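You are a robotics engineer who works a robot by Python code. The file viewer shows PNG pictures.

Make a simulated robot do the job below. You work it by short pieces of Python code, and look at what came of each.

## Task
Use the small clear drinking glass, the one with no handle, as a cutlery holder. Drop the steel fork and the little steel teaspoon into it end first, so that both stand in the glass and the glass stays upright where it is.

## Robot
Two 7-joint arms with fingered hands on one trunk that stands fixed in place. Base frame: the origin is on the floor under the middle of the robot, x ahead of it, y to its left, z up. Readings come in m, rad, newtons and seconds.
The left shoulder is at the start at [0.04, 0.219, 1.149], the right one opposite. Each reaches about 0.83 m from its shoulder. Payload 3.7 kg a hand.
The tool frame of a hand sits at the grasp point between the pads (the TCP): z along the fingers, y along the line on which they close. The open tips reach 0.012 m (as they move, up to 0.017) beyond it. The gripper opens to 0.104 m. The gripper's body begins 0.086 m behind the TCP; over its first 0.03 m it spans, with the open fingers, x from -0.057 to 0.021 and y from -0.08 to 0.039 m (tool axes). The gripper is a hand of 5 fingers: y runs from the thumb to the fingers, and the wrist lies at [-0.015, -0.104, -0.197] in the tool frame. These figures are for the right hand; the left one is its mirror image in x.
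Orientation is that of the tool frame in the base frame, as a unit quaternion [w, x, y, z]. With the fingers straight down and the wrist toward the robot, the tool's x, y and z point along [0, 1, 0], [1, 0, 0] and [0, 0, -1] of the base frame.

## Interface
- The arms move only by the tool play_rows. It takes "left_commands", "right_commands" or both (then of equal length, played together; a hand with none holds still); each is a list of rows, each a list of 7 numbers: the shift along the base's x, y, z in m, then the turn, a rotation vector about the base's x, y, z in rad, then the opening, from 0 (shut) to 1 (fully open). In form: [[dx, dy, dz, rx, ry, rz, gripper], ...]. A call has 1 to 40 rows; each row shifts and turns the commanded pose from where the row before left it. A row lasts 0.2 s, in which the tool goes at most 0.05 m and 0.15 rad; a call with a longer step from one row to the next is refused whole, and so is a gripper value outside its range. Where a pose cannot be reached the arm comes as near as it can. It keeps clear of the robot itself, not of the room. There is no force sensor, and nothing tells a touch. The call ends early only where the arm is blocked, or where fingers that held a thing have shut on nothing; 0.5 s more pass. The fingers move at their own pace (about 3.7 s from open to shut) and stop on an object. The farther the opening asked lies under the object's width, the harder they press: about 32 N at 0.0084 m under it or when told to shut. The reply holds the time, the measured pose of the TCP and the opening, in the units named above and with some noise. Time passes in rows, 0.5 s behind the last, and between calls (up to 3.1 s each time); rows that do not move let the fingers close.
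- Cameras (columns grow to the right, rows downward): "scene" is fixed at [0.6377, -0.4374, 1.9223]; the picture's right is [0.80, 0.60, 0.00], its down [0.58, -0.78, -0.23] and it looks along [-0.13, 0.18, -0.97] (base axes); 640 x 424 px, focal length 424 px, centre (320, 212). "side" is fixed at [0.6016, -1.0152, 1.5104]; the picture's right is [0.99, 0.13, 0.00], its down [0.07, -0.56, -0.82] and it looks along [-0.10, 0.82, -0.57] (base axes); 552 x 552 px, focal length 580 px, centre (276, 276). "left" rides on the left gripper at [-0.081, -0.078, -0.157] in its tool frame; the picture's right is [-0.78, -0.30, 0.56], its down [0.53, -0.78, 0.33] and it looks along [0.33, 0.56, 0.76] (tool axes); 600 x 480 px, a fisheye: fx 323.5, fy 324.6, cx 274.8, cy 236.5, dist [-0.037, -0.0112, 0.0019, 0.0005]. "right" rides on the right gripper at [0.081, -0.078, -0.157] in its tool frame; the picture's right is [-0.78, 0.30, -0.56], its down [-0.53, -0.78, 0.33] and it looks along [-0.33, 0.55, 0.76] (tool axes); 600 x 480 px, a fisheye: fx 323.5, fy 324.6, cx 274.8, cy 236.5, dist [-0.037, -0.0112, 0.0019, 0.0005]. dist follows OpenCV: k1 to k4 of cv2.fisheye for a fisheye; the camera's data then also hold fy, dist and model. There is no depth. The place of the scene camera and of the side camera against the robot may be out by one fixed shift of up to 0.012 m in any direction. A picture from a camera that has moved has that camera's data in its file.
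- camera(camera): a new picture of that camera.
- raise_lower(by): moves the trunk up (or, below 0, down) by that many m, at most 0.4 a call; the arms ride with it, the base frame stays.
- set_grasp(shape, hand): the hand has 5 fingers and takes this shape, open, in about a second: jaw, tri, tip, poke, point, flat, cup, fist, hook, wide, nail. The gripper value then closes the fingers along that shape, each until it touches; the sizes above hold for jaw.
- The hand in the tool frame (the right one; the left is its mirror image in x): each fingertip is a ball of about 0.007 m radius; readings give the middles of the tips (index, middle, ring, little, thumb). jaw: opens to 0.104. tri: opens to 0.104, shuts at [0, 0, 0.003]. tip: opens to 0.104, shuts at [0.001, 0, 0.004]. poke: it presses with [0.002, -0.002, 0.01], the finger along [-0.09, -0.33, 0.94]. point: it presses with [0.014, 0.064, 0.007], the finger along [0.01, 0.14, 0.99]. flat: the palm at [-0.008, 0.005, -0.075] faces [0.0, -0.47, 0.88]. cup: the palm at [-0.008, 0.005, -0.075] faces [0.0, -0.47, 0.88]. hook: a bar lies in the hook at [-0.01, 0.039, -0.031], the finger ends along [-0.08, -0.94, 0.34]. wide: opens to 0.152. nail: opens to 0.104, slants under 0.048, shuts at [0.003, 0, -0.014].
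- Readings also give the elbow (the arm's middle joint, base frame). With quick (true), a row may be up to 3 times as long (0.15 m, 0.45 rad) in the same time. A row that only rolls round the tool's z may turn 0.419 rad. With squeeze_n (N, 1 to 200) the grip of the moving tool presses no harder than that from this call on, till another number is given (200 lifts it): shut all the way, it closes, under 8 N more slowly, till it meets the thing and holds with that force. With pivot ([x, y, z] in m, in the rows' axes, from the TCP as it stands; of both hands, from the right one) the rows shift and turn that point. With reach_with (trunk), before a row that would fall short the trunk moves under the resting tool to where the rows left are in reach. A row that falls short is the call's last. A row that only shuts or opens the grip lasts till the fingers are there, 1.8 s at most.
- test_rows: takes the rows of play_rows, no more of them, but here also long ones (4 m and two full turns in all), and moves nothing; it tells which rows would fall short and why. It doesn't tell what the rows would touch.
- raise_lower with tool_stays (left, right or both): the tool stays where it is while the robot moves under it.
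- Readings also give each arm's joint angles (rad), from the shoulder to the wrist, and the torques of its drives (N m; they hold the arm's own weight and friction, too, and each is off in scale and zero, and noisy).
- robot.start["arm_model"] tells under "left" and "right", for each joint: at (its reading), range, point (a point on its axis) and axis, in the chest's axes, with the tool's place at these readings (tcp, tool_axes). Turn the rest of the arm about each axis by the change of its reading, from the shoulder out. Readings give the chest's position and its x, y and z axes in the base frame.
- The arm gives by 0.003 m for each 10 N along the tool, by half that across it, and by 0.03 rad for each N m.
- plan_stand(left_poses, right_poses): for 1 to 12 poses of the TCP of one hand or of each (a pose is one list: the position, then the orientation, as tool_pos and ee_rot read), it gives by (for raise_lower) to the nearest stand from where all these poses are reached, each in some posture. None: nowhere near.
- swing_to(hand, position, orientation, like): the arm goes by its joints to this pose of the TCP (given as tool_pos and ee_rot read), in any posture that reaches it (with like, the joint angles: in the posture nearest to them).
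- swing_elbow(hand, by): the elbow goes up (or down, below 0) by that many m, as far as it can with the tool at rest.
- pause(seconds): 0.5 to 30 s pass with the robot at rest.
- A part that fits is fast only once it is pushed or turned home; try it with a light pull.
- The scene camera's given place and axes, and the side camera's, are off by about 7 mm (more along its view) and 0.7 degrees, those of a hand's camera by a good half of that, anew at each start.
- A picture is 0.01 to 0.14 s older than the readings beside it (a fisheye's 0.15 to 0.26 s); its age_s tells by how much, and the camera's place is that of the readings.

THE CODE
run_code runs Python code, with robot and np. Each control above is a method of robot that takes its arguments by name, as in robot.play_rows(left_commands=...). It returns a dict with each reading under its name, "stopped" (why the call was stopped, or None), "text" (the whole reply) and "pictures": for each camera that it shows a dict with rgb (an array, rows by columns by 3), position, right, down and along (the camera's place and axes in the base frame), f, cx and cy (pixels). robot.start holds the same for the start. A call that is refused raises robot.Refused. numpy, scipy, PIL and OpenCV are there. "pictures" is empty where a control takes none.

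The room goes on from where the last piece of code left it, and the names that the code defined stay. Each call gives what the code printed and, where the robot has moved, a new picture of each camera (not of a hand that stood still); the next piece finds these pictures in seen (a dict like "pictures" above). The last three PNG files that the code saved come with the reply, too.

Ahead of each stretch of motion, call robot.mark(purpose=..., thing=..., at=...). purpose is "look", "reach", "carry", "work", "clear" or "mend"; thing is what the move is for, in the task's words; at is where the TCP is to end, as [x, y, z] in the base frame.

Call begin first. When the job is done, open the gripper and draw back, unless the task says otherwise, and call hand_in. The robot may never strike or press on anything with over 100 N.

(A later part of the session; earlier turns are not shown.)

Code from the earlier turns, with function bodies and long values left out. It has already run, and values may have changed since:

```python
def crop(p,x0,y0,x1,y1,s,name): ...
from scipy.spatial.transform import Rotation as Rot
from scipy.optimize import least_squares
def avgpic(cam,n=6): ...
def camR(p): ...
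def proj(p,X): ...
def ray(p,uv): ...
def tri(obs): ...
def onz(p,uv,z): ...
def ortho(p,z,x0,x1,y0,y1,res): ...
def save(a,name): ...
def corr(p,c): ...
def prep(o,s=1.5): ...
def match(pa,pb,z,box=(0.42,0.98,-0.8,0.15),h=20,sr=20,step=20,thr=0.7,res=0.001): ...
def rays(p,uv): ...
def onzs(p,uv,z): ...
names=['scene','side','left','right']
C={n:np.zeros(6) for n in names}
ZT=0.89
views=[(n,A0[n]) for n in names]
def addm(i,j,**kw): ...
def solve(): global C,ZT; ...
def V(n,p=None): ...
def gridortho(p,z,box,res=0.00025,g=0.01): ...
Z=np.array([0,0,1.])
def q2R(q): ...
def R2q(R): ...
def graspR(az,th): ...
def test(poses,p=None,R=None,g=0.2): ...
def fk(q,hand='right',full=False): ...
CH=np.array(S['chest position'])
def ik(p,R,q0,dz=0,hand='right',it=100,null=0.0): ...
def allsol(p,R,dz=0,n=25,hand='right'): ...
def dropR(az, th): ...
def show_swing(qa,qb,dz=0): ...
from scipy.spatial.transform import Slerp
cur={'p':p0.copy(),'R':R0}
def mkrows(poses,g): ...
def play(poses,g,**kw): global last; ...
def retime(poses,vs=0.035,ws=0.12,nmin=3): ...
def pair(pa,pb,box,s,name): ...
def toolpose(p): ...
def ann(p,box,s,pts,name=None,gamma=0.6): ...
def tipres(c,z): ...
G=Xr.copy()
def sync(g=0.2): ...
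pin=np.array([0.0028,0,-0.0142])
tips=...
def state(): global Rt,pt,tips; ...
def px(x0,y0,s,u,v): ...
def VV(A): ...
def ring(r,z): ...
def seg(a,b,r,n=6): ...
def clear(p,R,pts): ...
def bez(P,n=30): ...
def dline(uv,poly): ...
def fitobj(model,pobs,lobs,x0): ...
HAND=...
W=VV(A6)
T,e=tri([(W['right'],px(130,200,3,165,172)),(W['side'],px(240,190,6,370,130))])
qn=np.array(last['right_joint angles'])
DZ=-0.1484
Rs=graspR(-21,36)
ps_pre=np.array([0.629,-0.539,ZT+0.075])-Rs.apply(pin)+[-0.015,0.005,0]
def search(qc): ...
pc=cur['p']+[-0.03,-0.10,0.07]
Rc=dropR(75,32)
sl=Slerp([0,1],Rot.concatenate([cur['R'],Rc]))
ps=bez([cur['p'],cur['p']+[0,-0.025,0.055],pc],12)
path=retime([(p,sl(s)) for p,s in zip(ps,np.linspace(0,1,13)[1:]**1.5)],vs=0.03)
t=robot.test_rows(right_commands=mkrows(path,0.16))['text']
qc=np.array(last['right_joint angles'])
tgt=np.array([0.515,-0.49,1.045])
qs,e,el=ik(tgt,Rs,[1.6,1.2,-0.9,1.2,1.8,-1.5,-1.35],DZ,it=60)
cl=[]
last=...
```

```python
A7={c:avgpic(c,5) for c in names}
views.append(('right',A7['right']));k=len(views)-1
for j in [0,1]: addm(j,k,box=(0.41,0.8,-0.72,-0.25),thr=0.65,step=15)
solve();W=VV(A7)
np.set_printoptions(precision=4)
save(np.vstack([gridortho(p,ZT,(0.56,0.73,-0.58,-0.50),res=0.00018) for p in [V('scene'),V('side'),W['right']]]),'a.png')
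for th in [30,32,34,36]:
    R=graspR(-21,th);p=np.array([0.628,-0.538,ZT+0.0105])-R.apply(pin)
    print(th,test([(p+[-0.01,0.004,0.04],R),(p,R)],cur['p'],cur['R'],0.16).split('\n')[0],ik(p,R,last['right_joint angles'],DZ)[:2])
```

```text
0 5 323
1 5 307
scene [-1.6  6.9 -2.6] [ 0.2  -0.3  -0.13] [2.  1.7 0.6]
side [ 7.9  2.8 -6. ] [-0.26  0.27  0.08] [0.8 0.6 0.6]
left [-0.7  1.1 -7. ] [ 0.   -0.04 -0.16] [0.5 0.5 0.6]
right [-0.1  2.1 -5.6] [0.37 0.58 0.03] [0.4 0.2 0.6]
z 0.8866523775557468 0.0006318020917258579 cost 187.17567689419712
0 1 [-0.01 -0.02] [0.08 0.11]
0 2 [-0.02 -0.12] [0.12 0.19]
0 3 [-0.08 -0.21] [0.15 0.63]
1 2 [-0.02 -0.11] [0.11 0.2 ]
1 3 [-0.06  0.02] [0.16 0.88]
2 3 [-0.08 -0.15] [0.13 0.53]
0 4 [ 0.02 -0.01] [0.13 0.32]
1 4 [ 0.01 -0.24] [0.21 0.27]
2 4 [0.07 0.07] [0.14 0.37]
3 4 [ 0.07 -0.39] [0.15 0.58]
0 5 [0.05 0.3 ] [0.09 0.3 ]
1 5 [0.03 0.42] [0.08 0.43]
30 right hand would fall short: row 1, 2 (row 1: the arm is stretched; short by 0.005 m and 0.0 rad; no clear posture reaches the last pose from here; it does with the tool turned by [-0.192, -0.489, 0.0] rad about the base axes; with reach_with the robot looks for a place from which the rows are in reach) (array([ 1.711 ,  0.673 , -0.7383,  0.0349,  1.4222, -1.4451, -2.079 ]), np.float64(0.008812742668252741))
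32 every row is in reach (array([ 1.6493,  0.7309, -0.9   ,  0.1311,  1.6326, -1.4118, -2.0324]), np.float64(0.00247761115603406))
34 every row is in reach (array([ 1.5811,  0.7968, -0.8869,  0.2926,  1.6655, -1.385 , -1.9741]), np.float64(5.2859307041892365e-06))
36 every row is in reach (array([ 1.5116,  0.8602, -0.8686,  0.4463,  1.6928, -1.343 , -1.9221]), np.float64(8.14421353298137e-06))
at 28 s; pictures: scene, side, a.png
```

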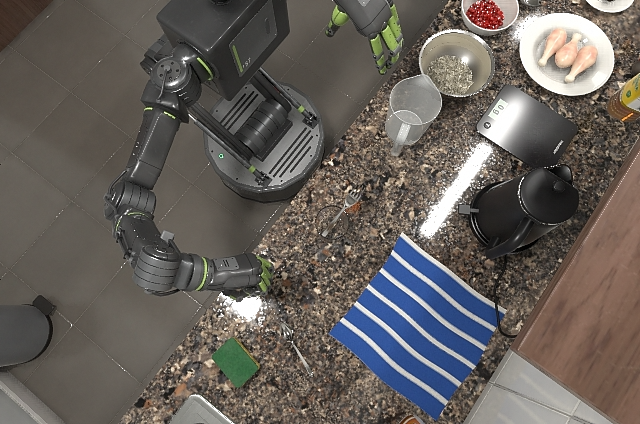

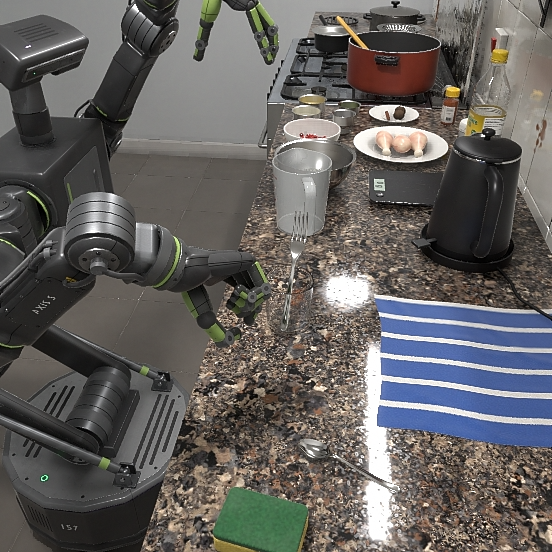

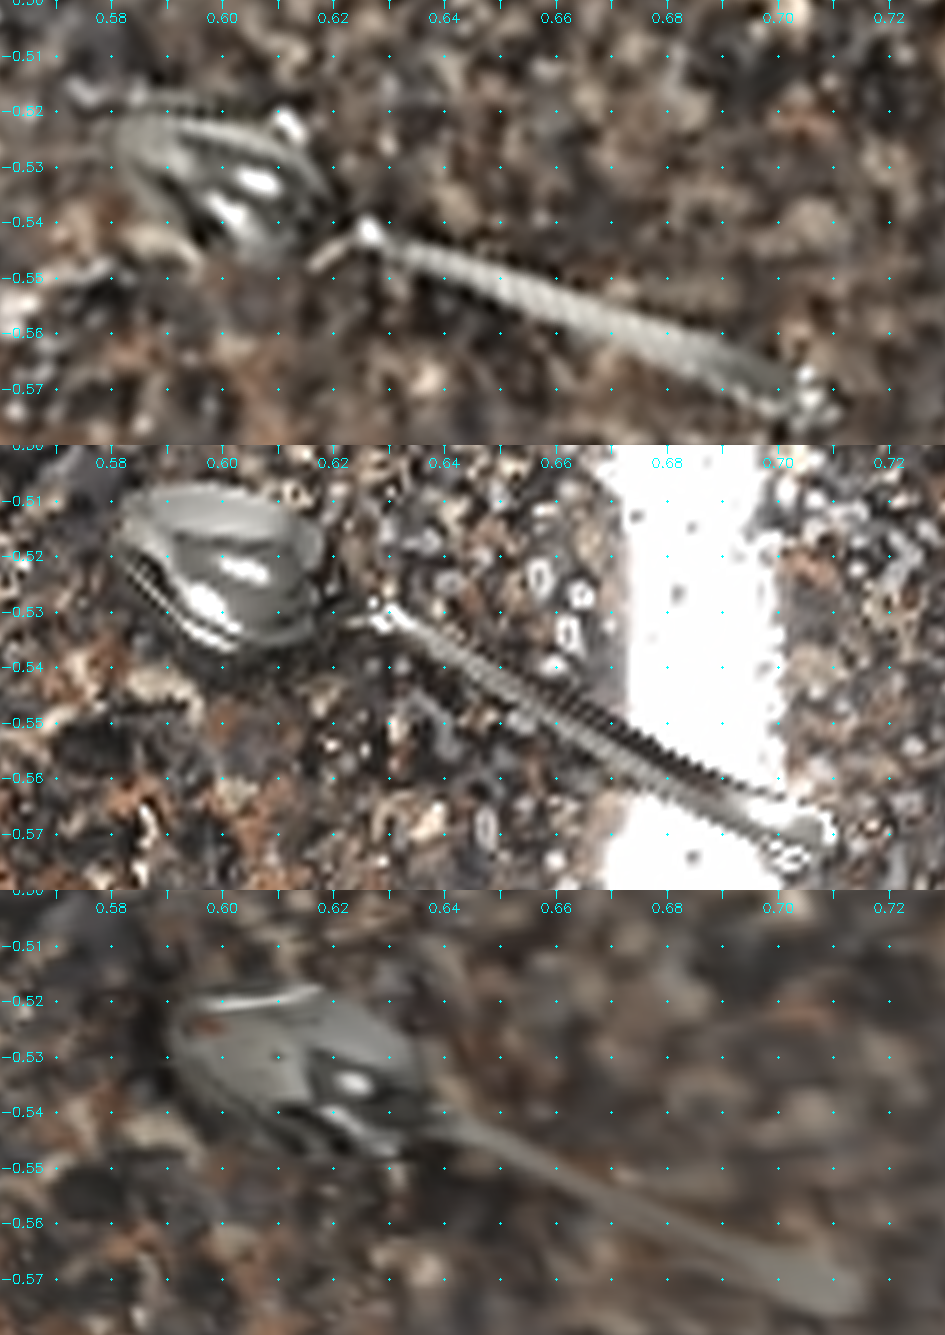

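```python
TH=34.5;Rs2=graspR(-21,TH);pin=np.array([0.0035,0,-0.0138])
us=np.array([np.cos(np.radians(-21)),np.sin(np.radians(-21)),0]);vs_=np.cross(Z,us)
pg=np.array([0.630,-0.5405,ZT+0.012])-Rs2.apply(pin)
ph=pg+0.02*Z-0.003*us
sl=Slerp([0,1],Rot.concatenate([cur['R'],Rs2]))
ps=bez([cur['p'],ph+0.05*Z-0.02*us,ph],12)
path=retime([(p,sl(s)) for p,s in zip(ps,np.linspace(0,1,13)[1:])],vs=0.022)
t=robot.test_rows(right_commands=mkrows(path+[(pg,Rs2)],0.16))['text'];print(t)
assert 'every row is in reach' in t
robot.mark(purpose='reach',thing='little steel teaspoon',at=[float(v) for v in pg])
play(path,0.16)
A8={c:avgpic(c,5) for c in names};W=VV(A8);state()
ann(W['right'],(150,170,400,400),4,tips[[0,4]],'a.png')
ann(W['side'],(270,380,410,510),7,tips[[0,4]],'b.png');
```

```text
every row is in reach
right fingertips at the last pose, as now bent (base frame): [[0.637, -0.526, 0.898], [0.621, -0.542, 0.933], [0.628, -0.547, 0.949], [0.632, -0.55, 0.961], [0.625, -0.556, 0.901]]
stopped None cmd [ 0.6372 -0.5433  0.9093] rot err [-0.2135 -0.0086  0.2971]
time: 30.5
right_tool_pos: [0.6361, -0.5435, 0.909]
right_ee_rot: [0.292, 0.171, 0.939, -0.055]
right_width: 0.0162
right_shape: nail
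right_fingertips: [[0.0029, 0.016, -0.0127], [-0.0093, -0.0039, -0.0479], [-0.0251, -0.0073, -0.0549], [-0.0364, -0.008, -0.0615], [0.0028, -0.0163, -0.0142]]
right_joint angles: [1.607, 0.808, -0.831, 0.34, 1.593, -1.419, -1.932]
right_joint torques: [14.1, -0.27, 2.48, 3.28, 0.8, 0.33, 0.09]
right_elbow: [0.2689, -0.4396, 1.0211]
right joints allow a turn about the tool's z of: [1.047, 0.0]
trunk travel left (down, up): [-0.236, 0.235]
chest position: [0.0015, -0.002, 0.9985]
chest axes: [[1.0, 0.0, -0.0016], [0.0, 1.0, 0.0025], [0.0016, -0.0025, 1.0]]
[[ 0.6328 -0.5251  0.9178]
 [ 0.6207 -0.5551  0.9192]]
at 31 s; pictures: scene, right, side, a.png, b.png
```

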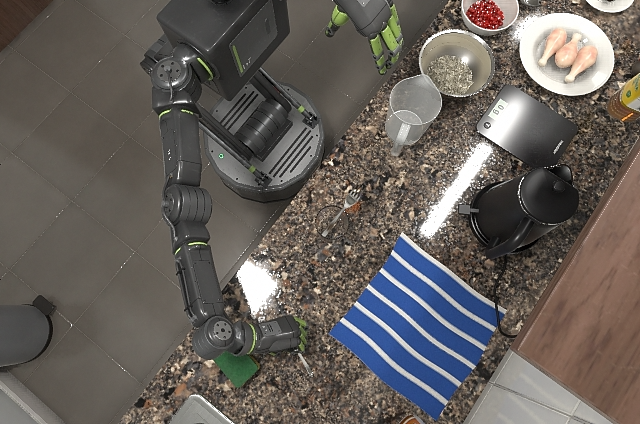

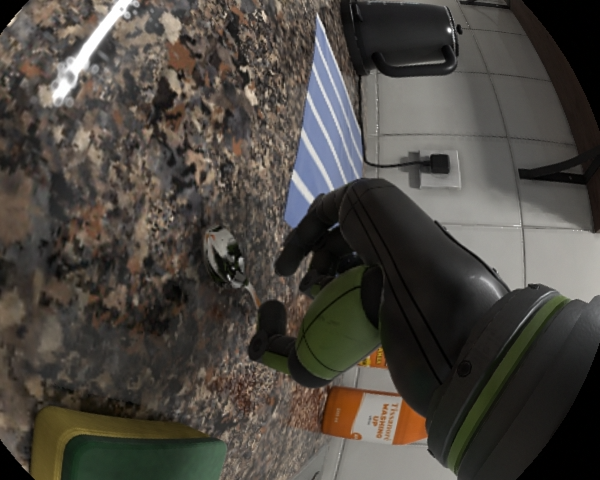

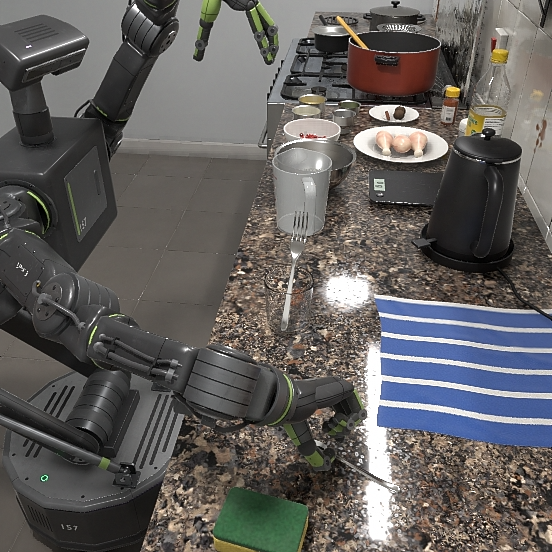

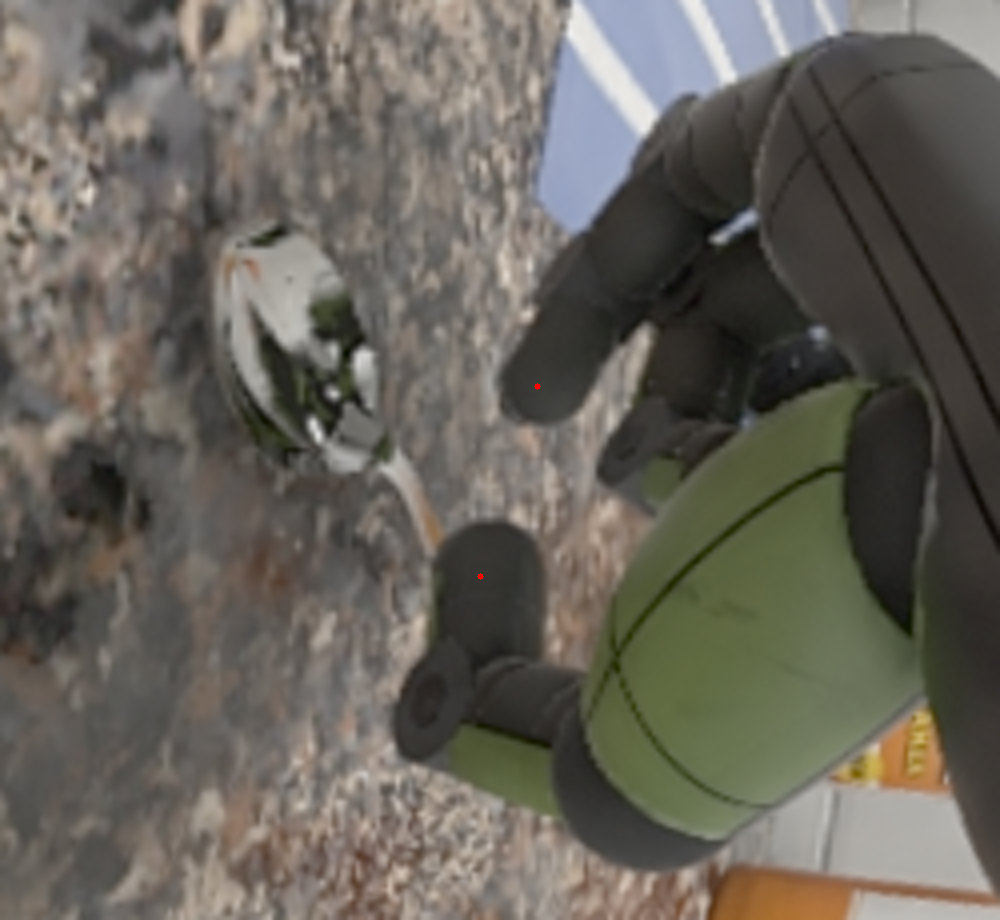

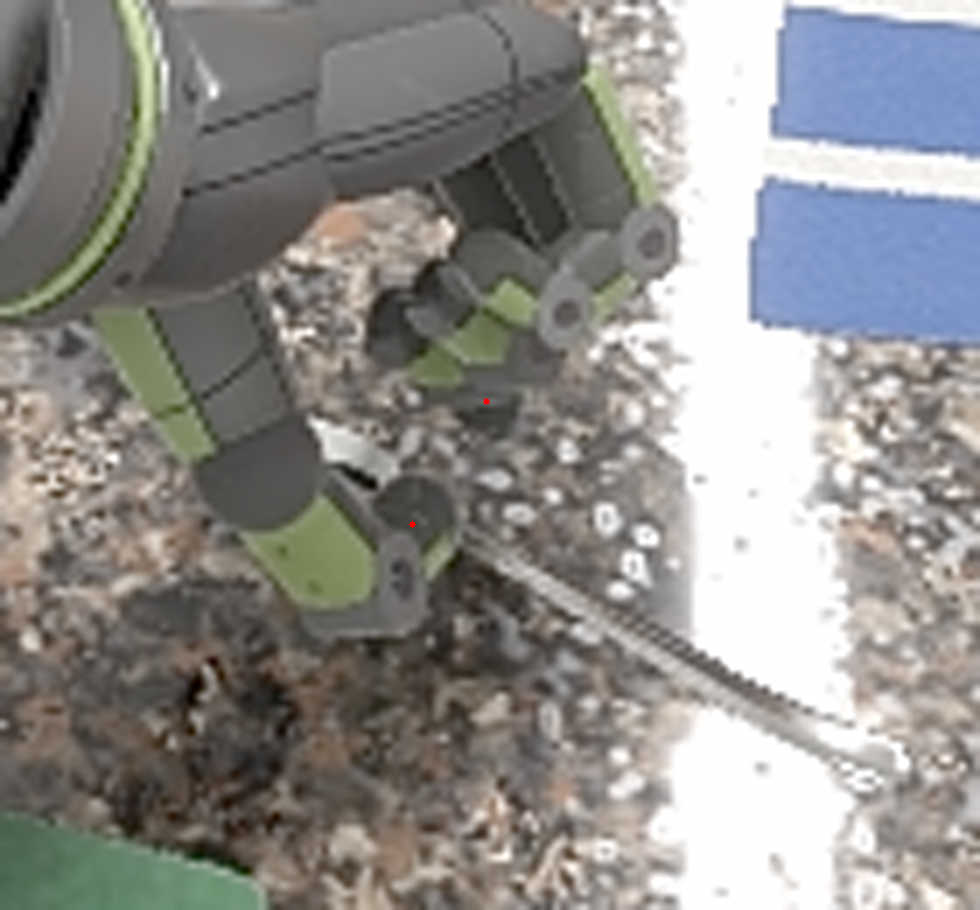

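```python
def locate(p,box,refs=('scene','side')):
    ms=[(V(n),match(V(n),V('right',p),ZT,box=box,thr=0.6,step=10,h=15,sr=12)) for n in refs]
    ms=[m for m in ms if len(m[1])]
    def f(c):
        q=corr(p,c);return np.concatenate([(proj(q,onzs(r,m[:,:2],ZT))-m[:,2:]).ravel() for r,m in ms])
    s=least_squares(f,C['right'],loss='soft_l1',f_scale=0.3,x_scale=0.01);print([len(m[1]) for m in ms],np.median(abs(s.fun)),s.x[:3]*1000,np.degrees(s.x[3:]))
    return corr(p,s.x)
RL=locate(A8['right'],(0.44,0.72,-0.64,-0.36))
ti,e1=tri([(RL,px(150,170,4,542,383)),(W['side'],px(270,380,7,487,402))])
tt,e2=tri([(RL,px(150,170,4,492,573)),(W['side'],px(270,380,7,415,515))])
print(ti,e1,tt,e2,'readings',tips[[0,4]])
nk,e=tri([(RL,px(150,170,4,398,465)),(V('side'),px(280,410,7,385,323)),(V('scene'),proj(V('scene'),[0.629,-0.543,ZT])[0])]);print('neck top',nk,e)
en,e=tri([(V('side'),px(280,410,7,830,562)),(V('scene'),proj(V('scene'),[0.709,-0.574,ZT])[0])]);print('end',en,e)
print('offset neck - pinch',nk-(ti+tt)/2,ZT)
```

```text
[253, 278] 0.11193092702959007 [ 1.4384  2.0012 -7.6337] [ 0.2485  0.3044 -0.0397]
[ 0.633  -0.5255  0.9189] [array([-0.7,  0.7]), array([ 0.1, -0.5])] [ 0.621  -0.5551  0.9217] [array([-0.1,  0.1]), array([ 0., -0.])] readings [[ 0.6328 -0.5251  0.9178]
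 [ 0.6207 -0.5551  0.9192]]
neck top [ 0.6289 -0.541   0.8998] [array([0.1, 1.1]), array([0.1, 0.1]), array([ 0.1, -0.3])]
end [ 0.7086 -0.5737  0.889 ] [array([0.2, 0. ]), array([-0.1, -0.1])]
offset neck - pinch [ 0.0019 -0.0008 -0.0205] 0.8866523775557468
at 31 s; pictures: none, as the robot has not moved
```

```python
p=cur['p'].copy();d=np.array([0.0022,-0.0008,-0.0222])
play([(p+d*s,Rs2) for s in [0.3,0.65,0.9,1]],0.16)
A9={c:avgpic(c,3) for c in ['right','side']};state()
RL=locate(A9['right'],(0.44,0.72,-0.64,-0.36))
ann(RL,(180,190,380,380),5,[nk],'a.png')
mid=tips[[0,4]].mean(0);print('pinch-neck',mid-nk)
if np.linalg.norm(mid[:2]-nk[:2])<0.004 and -0.006<mid[2]-nk[2]<0:
    play([(cur['p'],Rs2)]*2,0.0,squeeze_n=5)
    A10={c:avgpic(c,3) for c in ['right','side']};W=VV(A10)
    ann(W['right'],(180,190,380,380),5,[],'b.png');ann(W['side'],(270,390,410,510),7,[],'c.png')
```

```text
stopped None cmd [ 0.6394 -0.5441  0.8871] rot err [-0.18   -0.0148  0.1894]
time: 31.9
right_tool_pos: [0.6404, -0.5461, 0.8858]
right_ee_rot: [0.292, 0.172, 0.939, -0.055]
right_width: 0.0162
right_shape: nail
right_fingertips: [[0.0029, 0.016, -0.0127], [-0.0093, -0.0039, -0.0479], [-0.0251, -0.0073, -0.0549], [-0.0364, -0.008, -0.0615], [0.0028, -0.0163, -0.0142]]
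right_joint angles: [1.602, 0.77, -0.819, 0.236, 1.59, -1.395, -2.012]
right_joint torques: [14.06, -0.99, 2.32, 3.21, 0.88, 0.23, 0.07]
right_elbow: [0.2767, -0.4289, 1.0179]
right joints allow a turn about the tool's z of: [1.047, 0.0]
trunk travel left (down, up): [-0.236, 0.235]
chest position: [0.0015, -0.002, 0.9985]
chest axes: [[1.0, 0.0, -0.0016], [0.0, 1.0, 0.0025], [0.0016, -0.0025, 1.0]]
[[ 0.6371 -0.5277  0.8946]
 [ 0.6249 -0.5576  0.8959]]
[196, 238] 0.15918277522381175 [ 1.9768  1.8213 -5.4069] [ 0.2757  0.5731 -0.0297]
pinch-neck [ 0.0021 -0.0016 -0.0045]
stopped None cmd [ 0.6394 -0.5441  0.8871] rot err [-0.18   -0.0148  0.1894]
time: 33.8
right_tool_pos: [0.6403, -0.5459, 0.886]
right_ee_rot: [0.292, 0.172, 0.939, -0.055]
right_width: 0.0008
right_shape: nail
right_fingertips: [[0.0043, 0.0051, -0.0135], [-0.0097, -0.0032, -0.0566], [-0.0255, -0.007, -0.0622], [-0.0363, -0.0063, -0.0682], [0.0016, -0.0104, -0.015]]
right_joint angles: [1.602, 0.77, -0.819, 0.237, 1.59, -1.395, -2.011]
right_joint torques: [14.37, -0.45, 2.27, 3.15, 0.9, 0.23, 0.02]
right_elbow: [0.2767, -0.4289, 1.0179]
right joints allow a turn about the tool's z of: [1.047, 0.0]
trunk travel left (down, up): [-0.236, 0.235]
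chest position: [0.0014, -0.0019, 0.9985]
chest axes: [[1.0, 0.0, -0.0015], [0.0, 1.0, 0.0024], [0.0015, -0.0024, 1.0]]
at 34 s; pictures: scene, right, side, a.png, b.png, c.png
```

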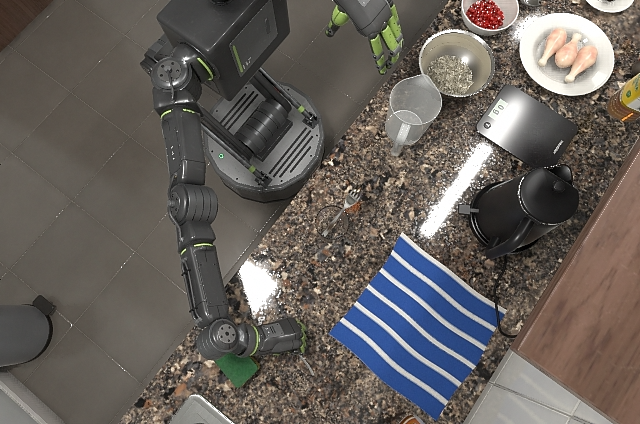

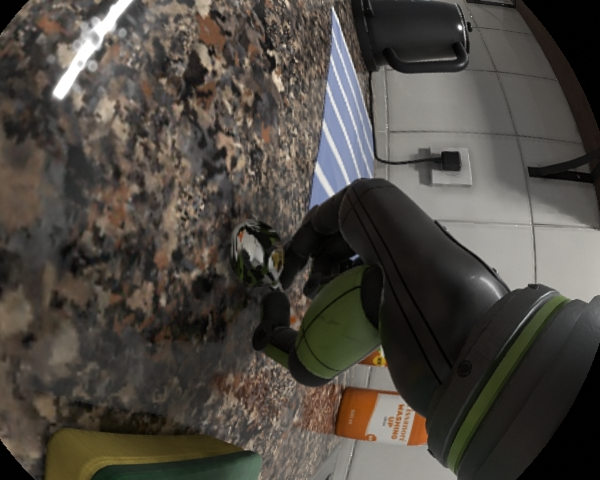

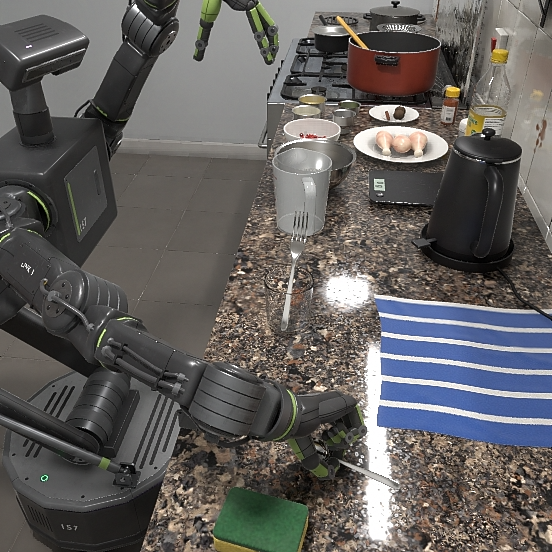

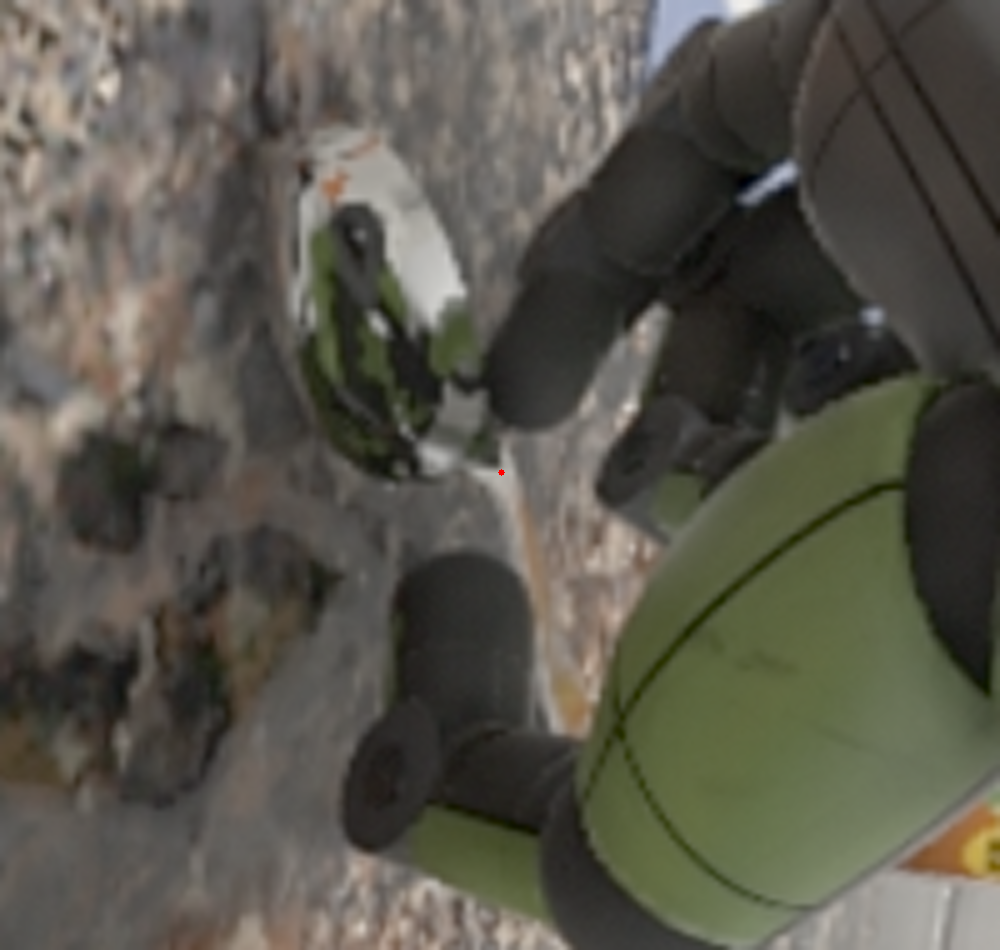

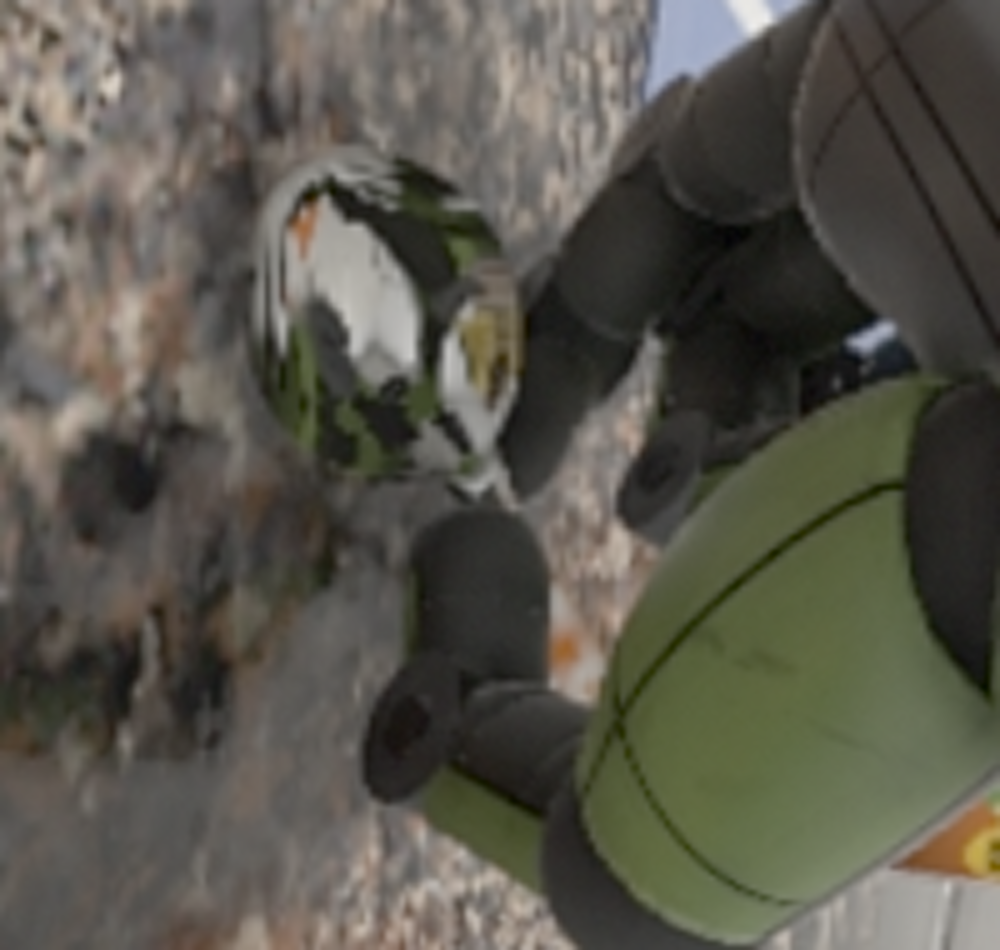

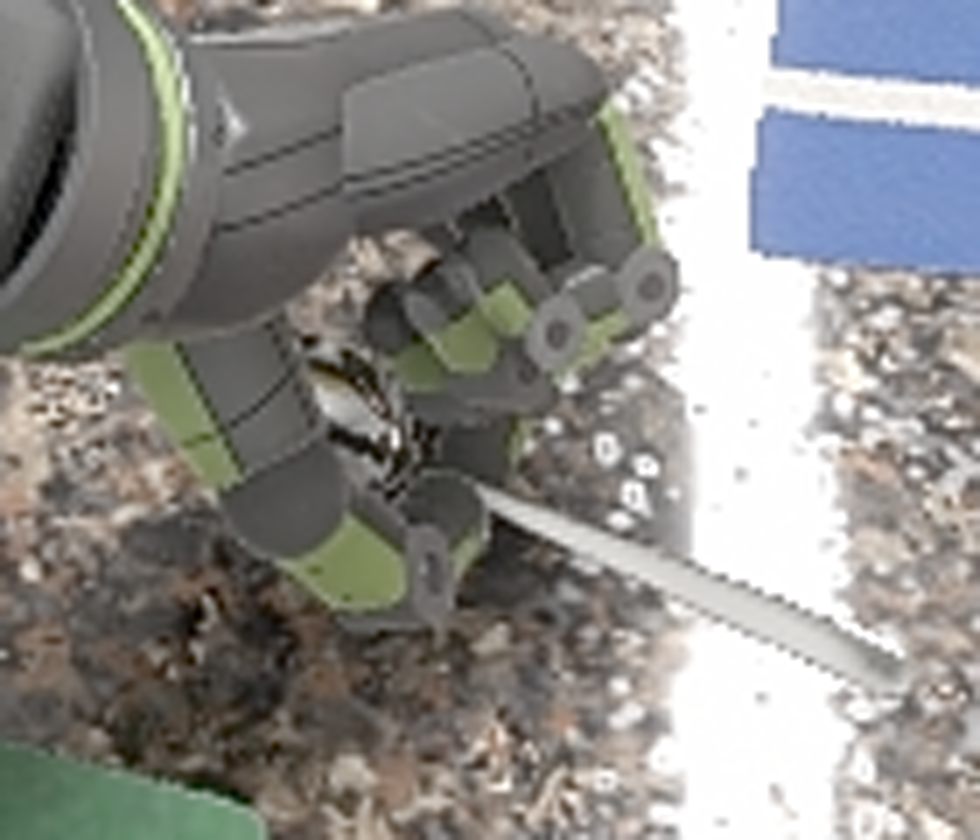

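```python
robot.mark(purpose='carry',thing='little steel teaspoon',at=[0.555,-0.26,1.0])
p=cur['p'].copy()
play([(p+(0.008*Z-0.0004*k*us)*k,Rs2) for k in range(1,6)],0.0)
A11={c:avgpic(c,3) for c in names};W=VV(A11);state()
ann(W['right'],(180,190,380,380),5,[],'a.png');ann(W['side'],(270,370,410,490),7,[],'b.png');ann(W['scene'],(260,305,340,385),10,[],'c.png');
```

```text
stopped None cmd [ 0.6301 -0.5405  0.9271] rot err [-0.2876  0.0051  0.156 ]
time: 35.3
right_tool_pos: [0.6293, -0.5429, 0.9256]
right_ee_rot: [0.292, 0.172, 0.939, -0.056]
right_width: 0.0
right_shape: nail
right_fingertips: [[0.0048, 0.004, -0.014], [-0.0093, -0.0028, -0.0568], [-0.0245, -0.0055, -0.0645], [-0.0366, -0.0057, -0.0692], [0.0035, -0.0102, -0.0142]]
right_joint angles: [1.609, 0.838, -0.81, 0.417, 1.571, -1.447, -1.874]
right_joint torques: [13.74, -0.61, 3.5, 3.24, 0.98, 0.37, 0.09]
right_elbow: [0.263, -0.446, 1.0214]
right joints allow a turn about the tool's z of: [3.84, 0.0]
trunk travel left (down, up): [-0.236, 0.235]
chest position: [0.0014, -0.0019, 0.9985]
chest axes: [[1.0, 0.0, -0.0016], [0.0, 1.0, 0.0024], [0.0016, -0.0024, 1.0]]
[[ 0.6196 -0.5349  0.9344]
 [ 0.6155 -0.5485  0.9353]]
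at 35 s; pictures: scene, right, side, a.png, b.png, c.png
```

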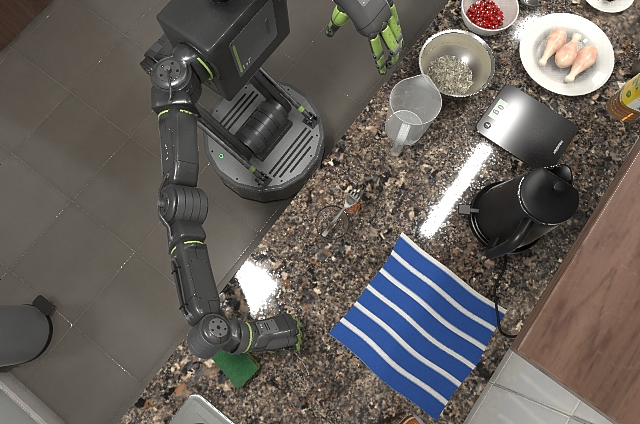

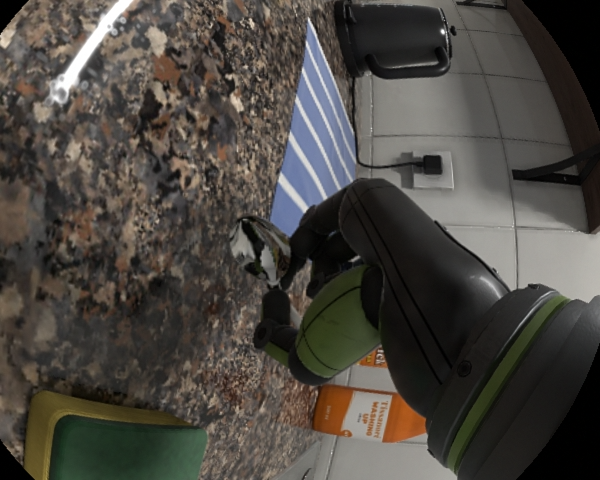

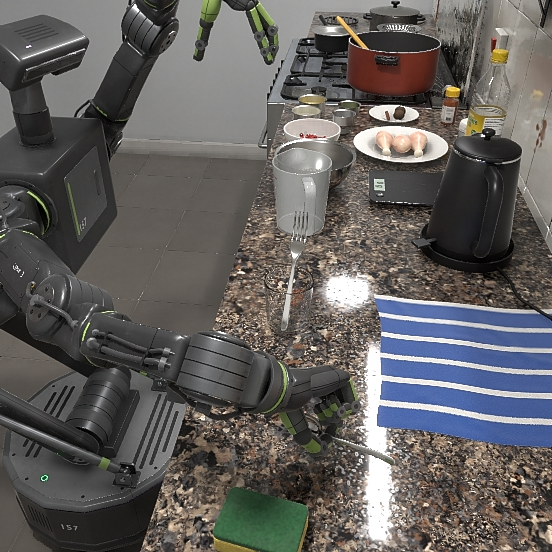

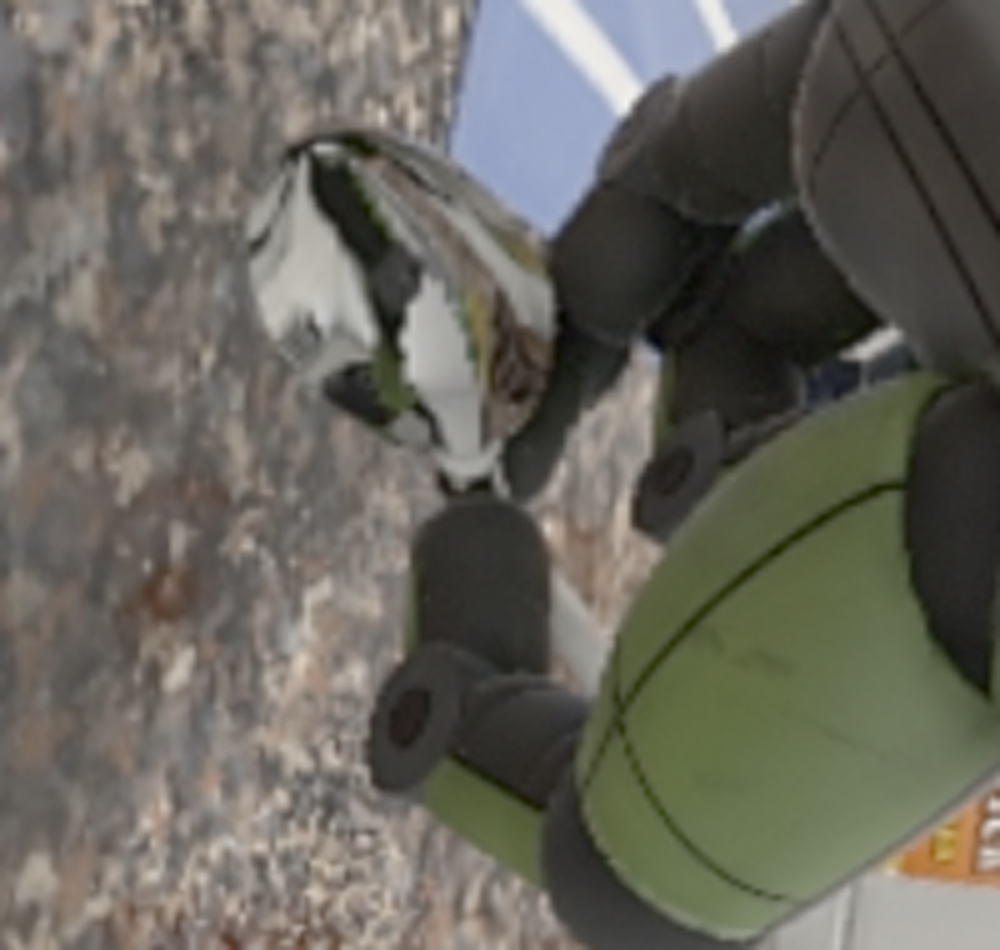

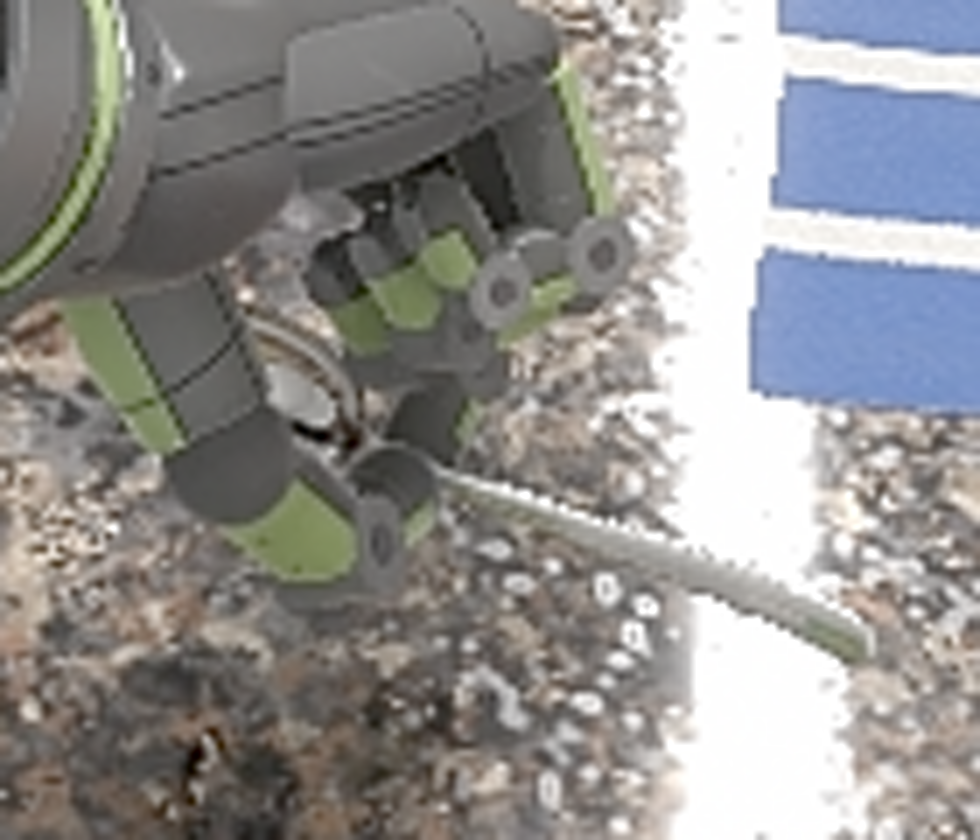

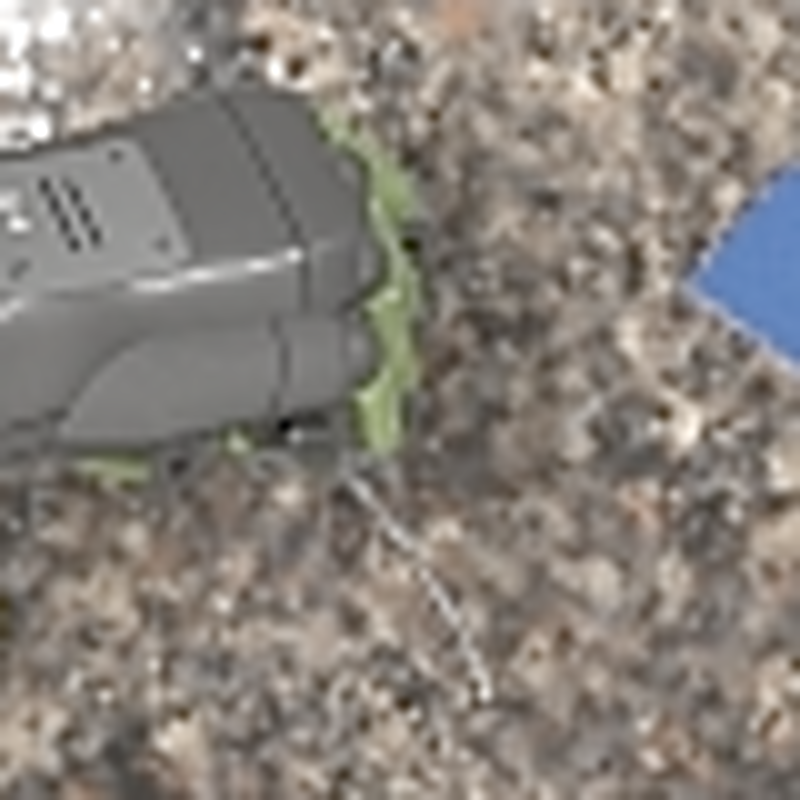

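```python
tp,tR=toolpose(A11['right'])
E,e=tri([(W['side'],px(270,370,7,870,650)),(W['scene'],px(260,305,10,490,705))]);Es=tR.T@(E-tp)
Ps=np.mean(np.array(last['right_fingertips'])[[0,4]],0)
print(E,e,Es,Ps,np.linalg.norm(Es-Ps),np.degrees(np.arctan2((Es-Ps)[2],-(Es-Ps)[0])))
Ls=np.linalg.norm(Es-Ps);ds=(Es-Ps)/Ls
FK=np.array(seg(G+[-0.0043,-0.028,-0.079],G+[0.005,0.037,0.002],0.005,20)+seg(G+[0.005,0.037,0.002],G+[0.007,0.05,0.016],0.005,4)+seg(G+[0.008,0.06,0.022],[0.55,-0.185,1.054],0.013,8))
def clf(p,R,pts):
    X=p+R.apply(pts[:,:3]);return (np.linalg.norm(X[:,None]-FK[None,:,:3],axis=2)-pts[:,3:4]-FK[None,:,3]).min()
SP=np.array(seg(Ps,Es,0.002,15)+seg(Ps-0.02*ds,Ps-0.04*ds,0.014,3))
def spoonR(dw,az=90):
    dw=np.array(dw)/np.linalg.norm(dw);yw=[np.cos(np.radians(az-90)),np.sin(np.radians(az-90)),0]
    return Rot.align_vectors([dw,yw],[ds,[0,1,0]],weights=[1000,1])[0]
Rd=spoonR([-0.012,-0.018,-0.082]);print(Rd.as_matrix())
p_fin=G+[0.023,0.009,0.018]-Rd.apply(Ps)
print(p_fin,p_fin+Rd.apply(Es)-G,clear(p_fin,Rd,HAND),clf(p_fin,Rd,HAND),clear(p_fin,Rd,SP),clf(p_fin,Rd,SP))
p_hov=G+[0.014,-0.004,0.02]-Rd.apply(Es)
sl=Slerp([0,1],Rot.concatenate([cur['R'],Rd]))
ps=bez([cur['p'],cur['p']+[-0.06,0.04,0.11],p_hov+[0.0,-0.09,0.035],p_hov])
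ss=np.clip((np.linspace(0,1,31)[1:]-0.06)/0.94,0,1)**1.15
path=retime([(p,sl(s)) for p,s in zip(ps,ss)],vs=0.022,ws=0.12)
q=np.array(last['right_joint angles']);np.set_printoptions(precision=3)
for p,R in path+[(p_fin,Rd)]:
    q,e,el=ik(p,R,q,DZ,it=30,null=0.2)
    print(p,clear(p,R,HAND),clear(p,R,SP),round(min(clf(p,R,HAND),clf(p,R,SP)),3),q,round(e,4))
print(robot.test_rows(right_commands=mkrows(path+[(p_fin,Rd)],0))['text'])
```

```text
[ 0.6986 -0.5708  0.9364] [array([0.7, 0.1]), array([-0.3, -0.3])] [-0.0676 -0.0018  0.035 ] [ 0.0042 -0.0031 -0.0141] 0.08690192772168574 34.385907033354925
[[ 0.1287  0.9878 -0.0881]
 [ 0.7264 -0.0334  0.6865]
 [ 0.6751 -0.1523 -0.7218]]
[ 0.5632 -0.2541  0.9816] [ 0.0107 -0.0094 -0.066 ] [0.0068 0.214  0.215  0.091 ] 0.02032271466154997 [0.0139 0.2017 0.2684 0.0224] 0.006863739914038935
[ 0.627 -0.538  0.933] [0.177 0.443 0.48  0.047] [0.206 0.472 0.531 0.042] 0.202 [ 1.604  0.851 -0.814  0.45   1.581 -1.448 -1.847] 0.0
[ 0.621 -0.533  0.945] [0.172 0.438 0.468 0.059] [0.199 0.466 0.519 0.054] 0.199 [ 1.592  0.889 -0.825  0.551  1.6   -1.456 -1.775] 0.0
[ 0.612 -0.523  0.962] [0.166 0.429 0.45  0.076] [0.185 0.455 0.499 0.072] 0.197 [ 1.612  0.916 -0.853  0.631  1.616 -1.475 -1.645] 0.0
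[ 0.604 -0.511  0.978] [0.159 0.419 0.432 0.093] [0.171 0.441 0.476 0.09 ] 0.197 [ 1.647  0.929 -0.892  0.682  1.633 -1.495 -1.503] 0.0
[ 0.598 -0.497  0.994] [0.152 0.408 0.413 0.107] [0.159 0.425 0.453 0.101] 0.194 [ 1.687  0.935 -0.935  0.722  1.651 -1.511 -1.358] 0.0
[ 0.592 -0.482  1.008] [0.147 0.396 0.395 0.121] [0.147 0.409 0.43  0.109] 0.191 [ 1.728  0.936 -0.98   0.755  1.672 -1.524 -1.211] 0.0
[ 0.587 -0.466  1.021] [0.143 0.384 0.378 0.134] [0.137 0.392 0.406 0.117] 0.187 [ 1.768  0.933 -1.025  0.784  1.695 -1.534 -1.063] 0.0
[ 0.582 -0.449  1.033] [0.141 0.372 0.355 0.146] [0.129 0.376 0.383 0.122] 0.182 [ 1.804  0.927 -1.067  0.812  1.718 -1.541 -0.913] 0.0
[ 0.579 -0.43   1.043] [0.135 0.36  0.333 0.156] [0.124 0.359 0.36  0.127] 0.177 [ 1.835  0.919 -1.105  0.838  1.741 -1.544 -0.762] 0.0
[ 0.575 -0.411  1.053] [0.127 0.348 0.311 0.166] [0.121 0.342 0.337 0.13 ] 0.17 [ 1.861  0.911 -1.138  0.866  1.764 -1.544 -0.608] 0.0
[ 0.573 -0.391  1.061] [0.12  0.336 0.291 0.174] [0.117 0.326 0.315 0.132] 0.158 [ 1.88   0.903 -1.165  0.896  1.785 -1.54  -0.451] 0.0
[ 0.571 -0.371  1.067] [0.115 0.325 0.273 0.181] [0.115 0.311 0.295 0.132] 0.145 [ 1.893  0.896 -1.186  0.929  1.805 -1.532 -0.295] 0.0
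[ 0.569 -0.352  1.072] [0.11  0.311 0.256 0.186] [0.105 0.296 0.276 0.132] 0.132 [ 1.898  0.891 -1.2    0.964  1.821 -1.52  -0.14 ] 0.0
[ 0.568 -0.333  1.075] [0.106 0.295 0.242 0.19 ] [0.089 0.282 0.259 0.13 ] 0.119 [ 1.897  0.888 -1.209  1.004  1.835 -1.504  0.015] 0.0
[ 0.567 -0.314  1.077] [0.104 0.279 0.229 0.193] [0.068 0.268 0.244 0.128] 0.107 [ 1.89   0.888 -1.212  1.047  1.846 -1.485  0.168] 0.0
[ 0.567 -0.296  1.077] [0.103 0.263 0.218 0.194] [0.049 0.255 0.232 0.124] 0.094 [ 1.877  0.89  -1.212  1.093  1.854 -1.462  0.321] 0.0
[ 0.567 -0.279  1.075] [0.102 0.248 0.208 0.193] [0.032 0.242 0.222 0.12 ] 0.079 [ 1.858  0.895 -1.208  1.143  1.858 -1.435  0.473] 0.0
[ 0.567 -0.263  1.072] [0.098 0.233 0.201 0.187] [0.024 0.229 0.214 0.114] 0.058 [ 1.834  0.902 -1.201  1.196  1.859 -1.405  0.623] 0.0
[ 0.566 -0.253  1.069] [0.091 0.223 0.197 0.18 ] [0.026 0.22  0.21  0.111] 0.044 [ 1.813  0.908 -1.191  1.233  1.856 -1.384  0.722] 0.0
[ 0.566 -0.249  1.068] [0.087 0.218 0.195 0.177] [0.028 0.215 0.209 0.108] 0.037 [ 1.799  0.91  -1.181  1.251  1.851 -1.375  0.772] 0.0
[ 0.563 -0.254  0.982] [0.007 0.214 0.215 0.091] [0.014 0.202 0.268 0.022] 0.007 [ 1.593  1.027 -1.17   1.427  1.833 -1.206  0.749] 0.0
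every row is in reach
right fingertips at the last pose, as now bent (base frame): [[0.569, -0.261, 0.995], [0.564, -0.3, 1.017], [0.56, -0.316, 1.012], [0.559, -0.328, 1.007], [0.555, -0.262, 0.996]]
at 35 s; pictures: scene, side
```

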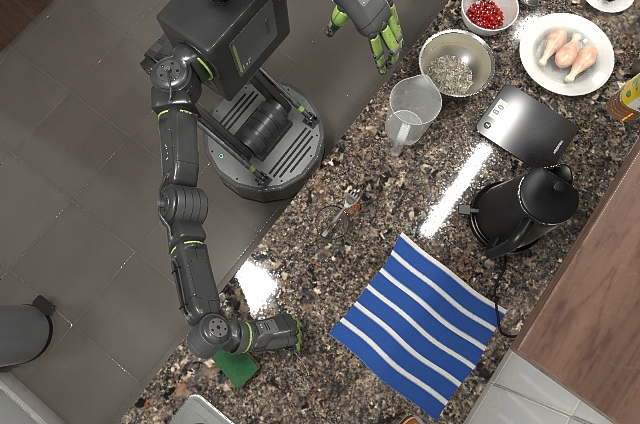

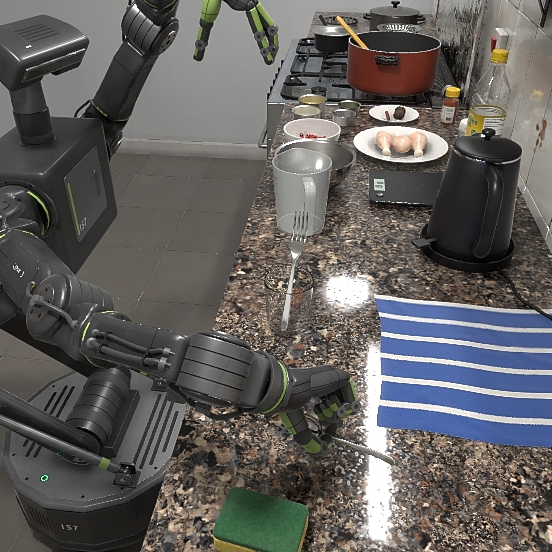

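```python
robot.mark(purpose='carry',thing='little steel teaspoon',at=[float(v) for v in p_fin])
play(path,0.0)
A12={c:avgpic(c,4) for c in names};W=VV(A12);tp,tR=toolpose(A12['right']);print(tp)
pts=np.vstack([tp+np.array([Es,Ps])@tR.T,ring(0.038,G[2])[::2]])
save(np.hstack([ann(W['right'],(180,190,400,420),4,pts),ann(V('right',A11['right']),(180,190,400,420),4,[])]),'a.png')
ann(W['side'],(240,170,350,350),6,pts,'b.png',0.8)
save(np.hstack([ann(W['left'],(400,80,540,240),5,pts),ann(W['scene'],(300,185,370,265),10,pts)]),'c.png')
```

```text
stopped None cmd [ 0.566 -0.249  1.068] rot err [ 0.053 -0.067  0.221]
time: 39.7
right_tool_pos: [0.5667, -0.2497, 1.0667]
right_ee_rot: [-0.306, 0.685, 0.626, 0.214]
right_width: 0.0
right_shape: nail
right_fingertips: [[0.0042, 0.0043, -0.0145], [-0.0081, -0.0027, -0.0567], [-0.0248, -0.0043, -0.0642], [-0.0366, -0.0057, -0.0692], [0.0024, -0.0089, -0.0157]]
right_joint angles: [1.663, 0.853, -0.915, 1.248, 1.7, -1.491, 0.796]
right_joint torques: [13.92, -1.44, 6.3, 0.99, 0.37, 0.53, 0.01]
right_elbow: [0.26, -0.4502, 1.0306]
right joints allow a turn about the tool's z of: [1.222, -1.396]
trunk travel left (down, up): [-0.236, 0.235]
chest position: [0.0008, -0.0033, 0.9982]
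chest axes: [[1.0, 0.0, -0.0015], [0.0, 1.0, 0.002], [0.0015, -0.002, 1.0]]
[ 0.567 -0.25   1.07 ]
at 40 s; pictures: scene, right, side, a.png, b.png, c.png
```

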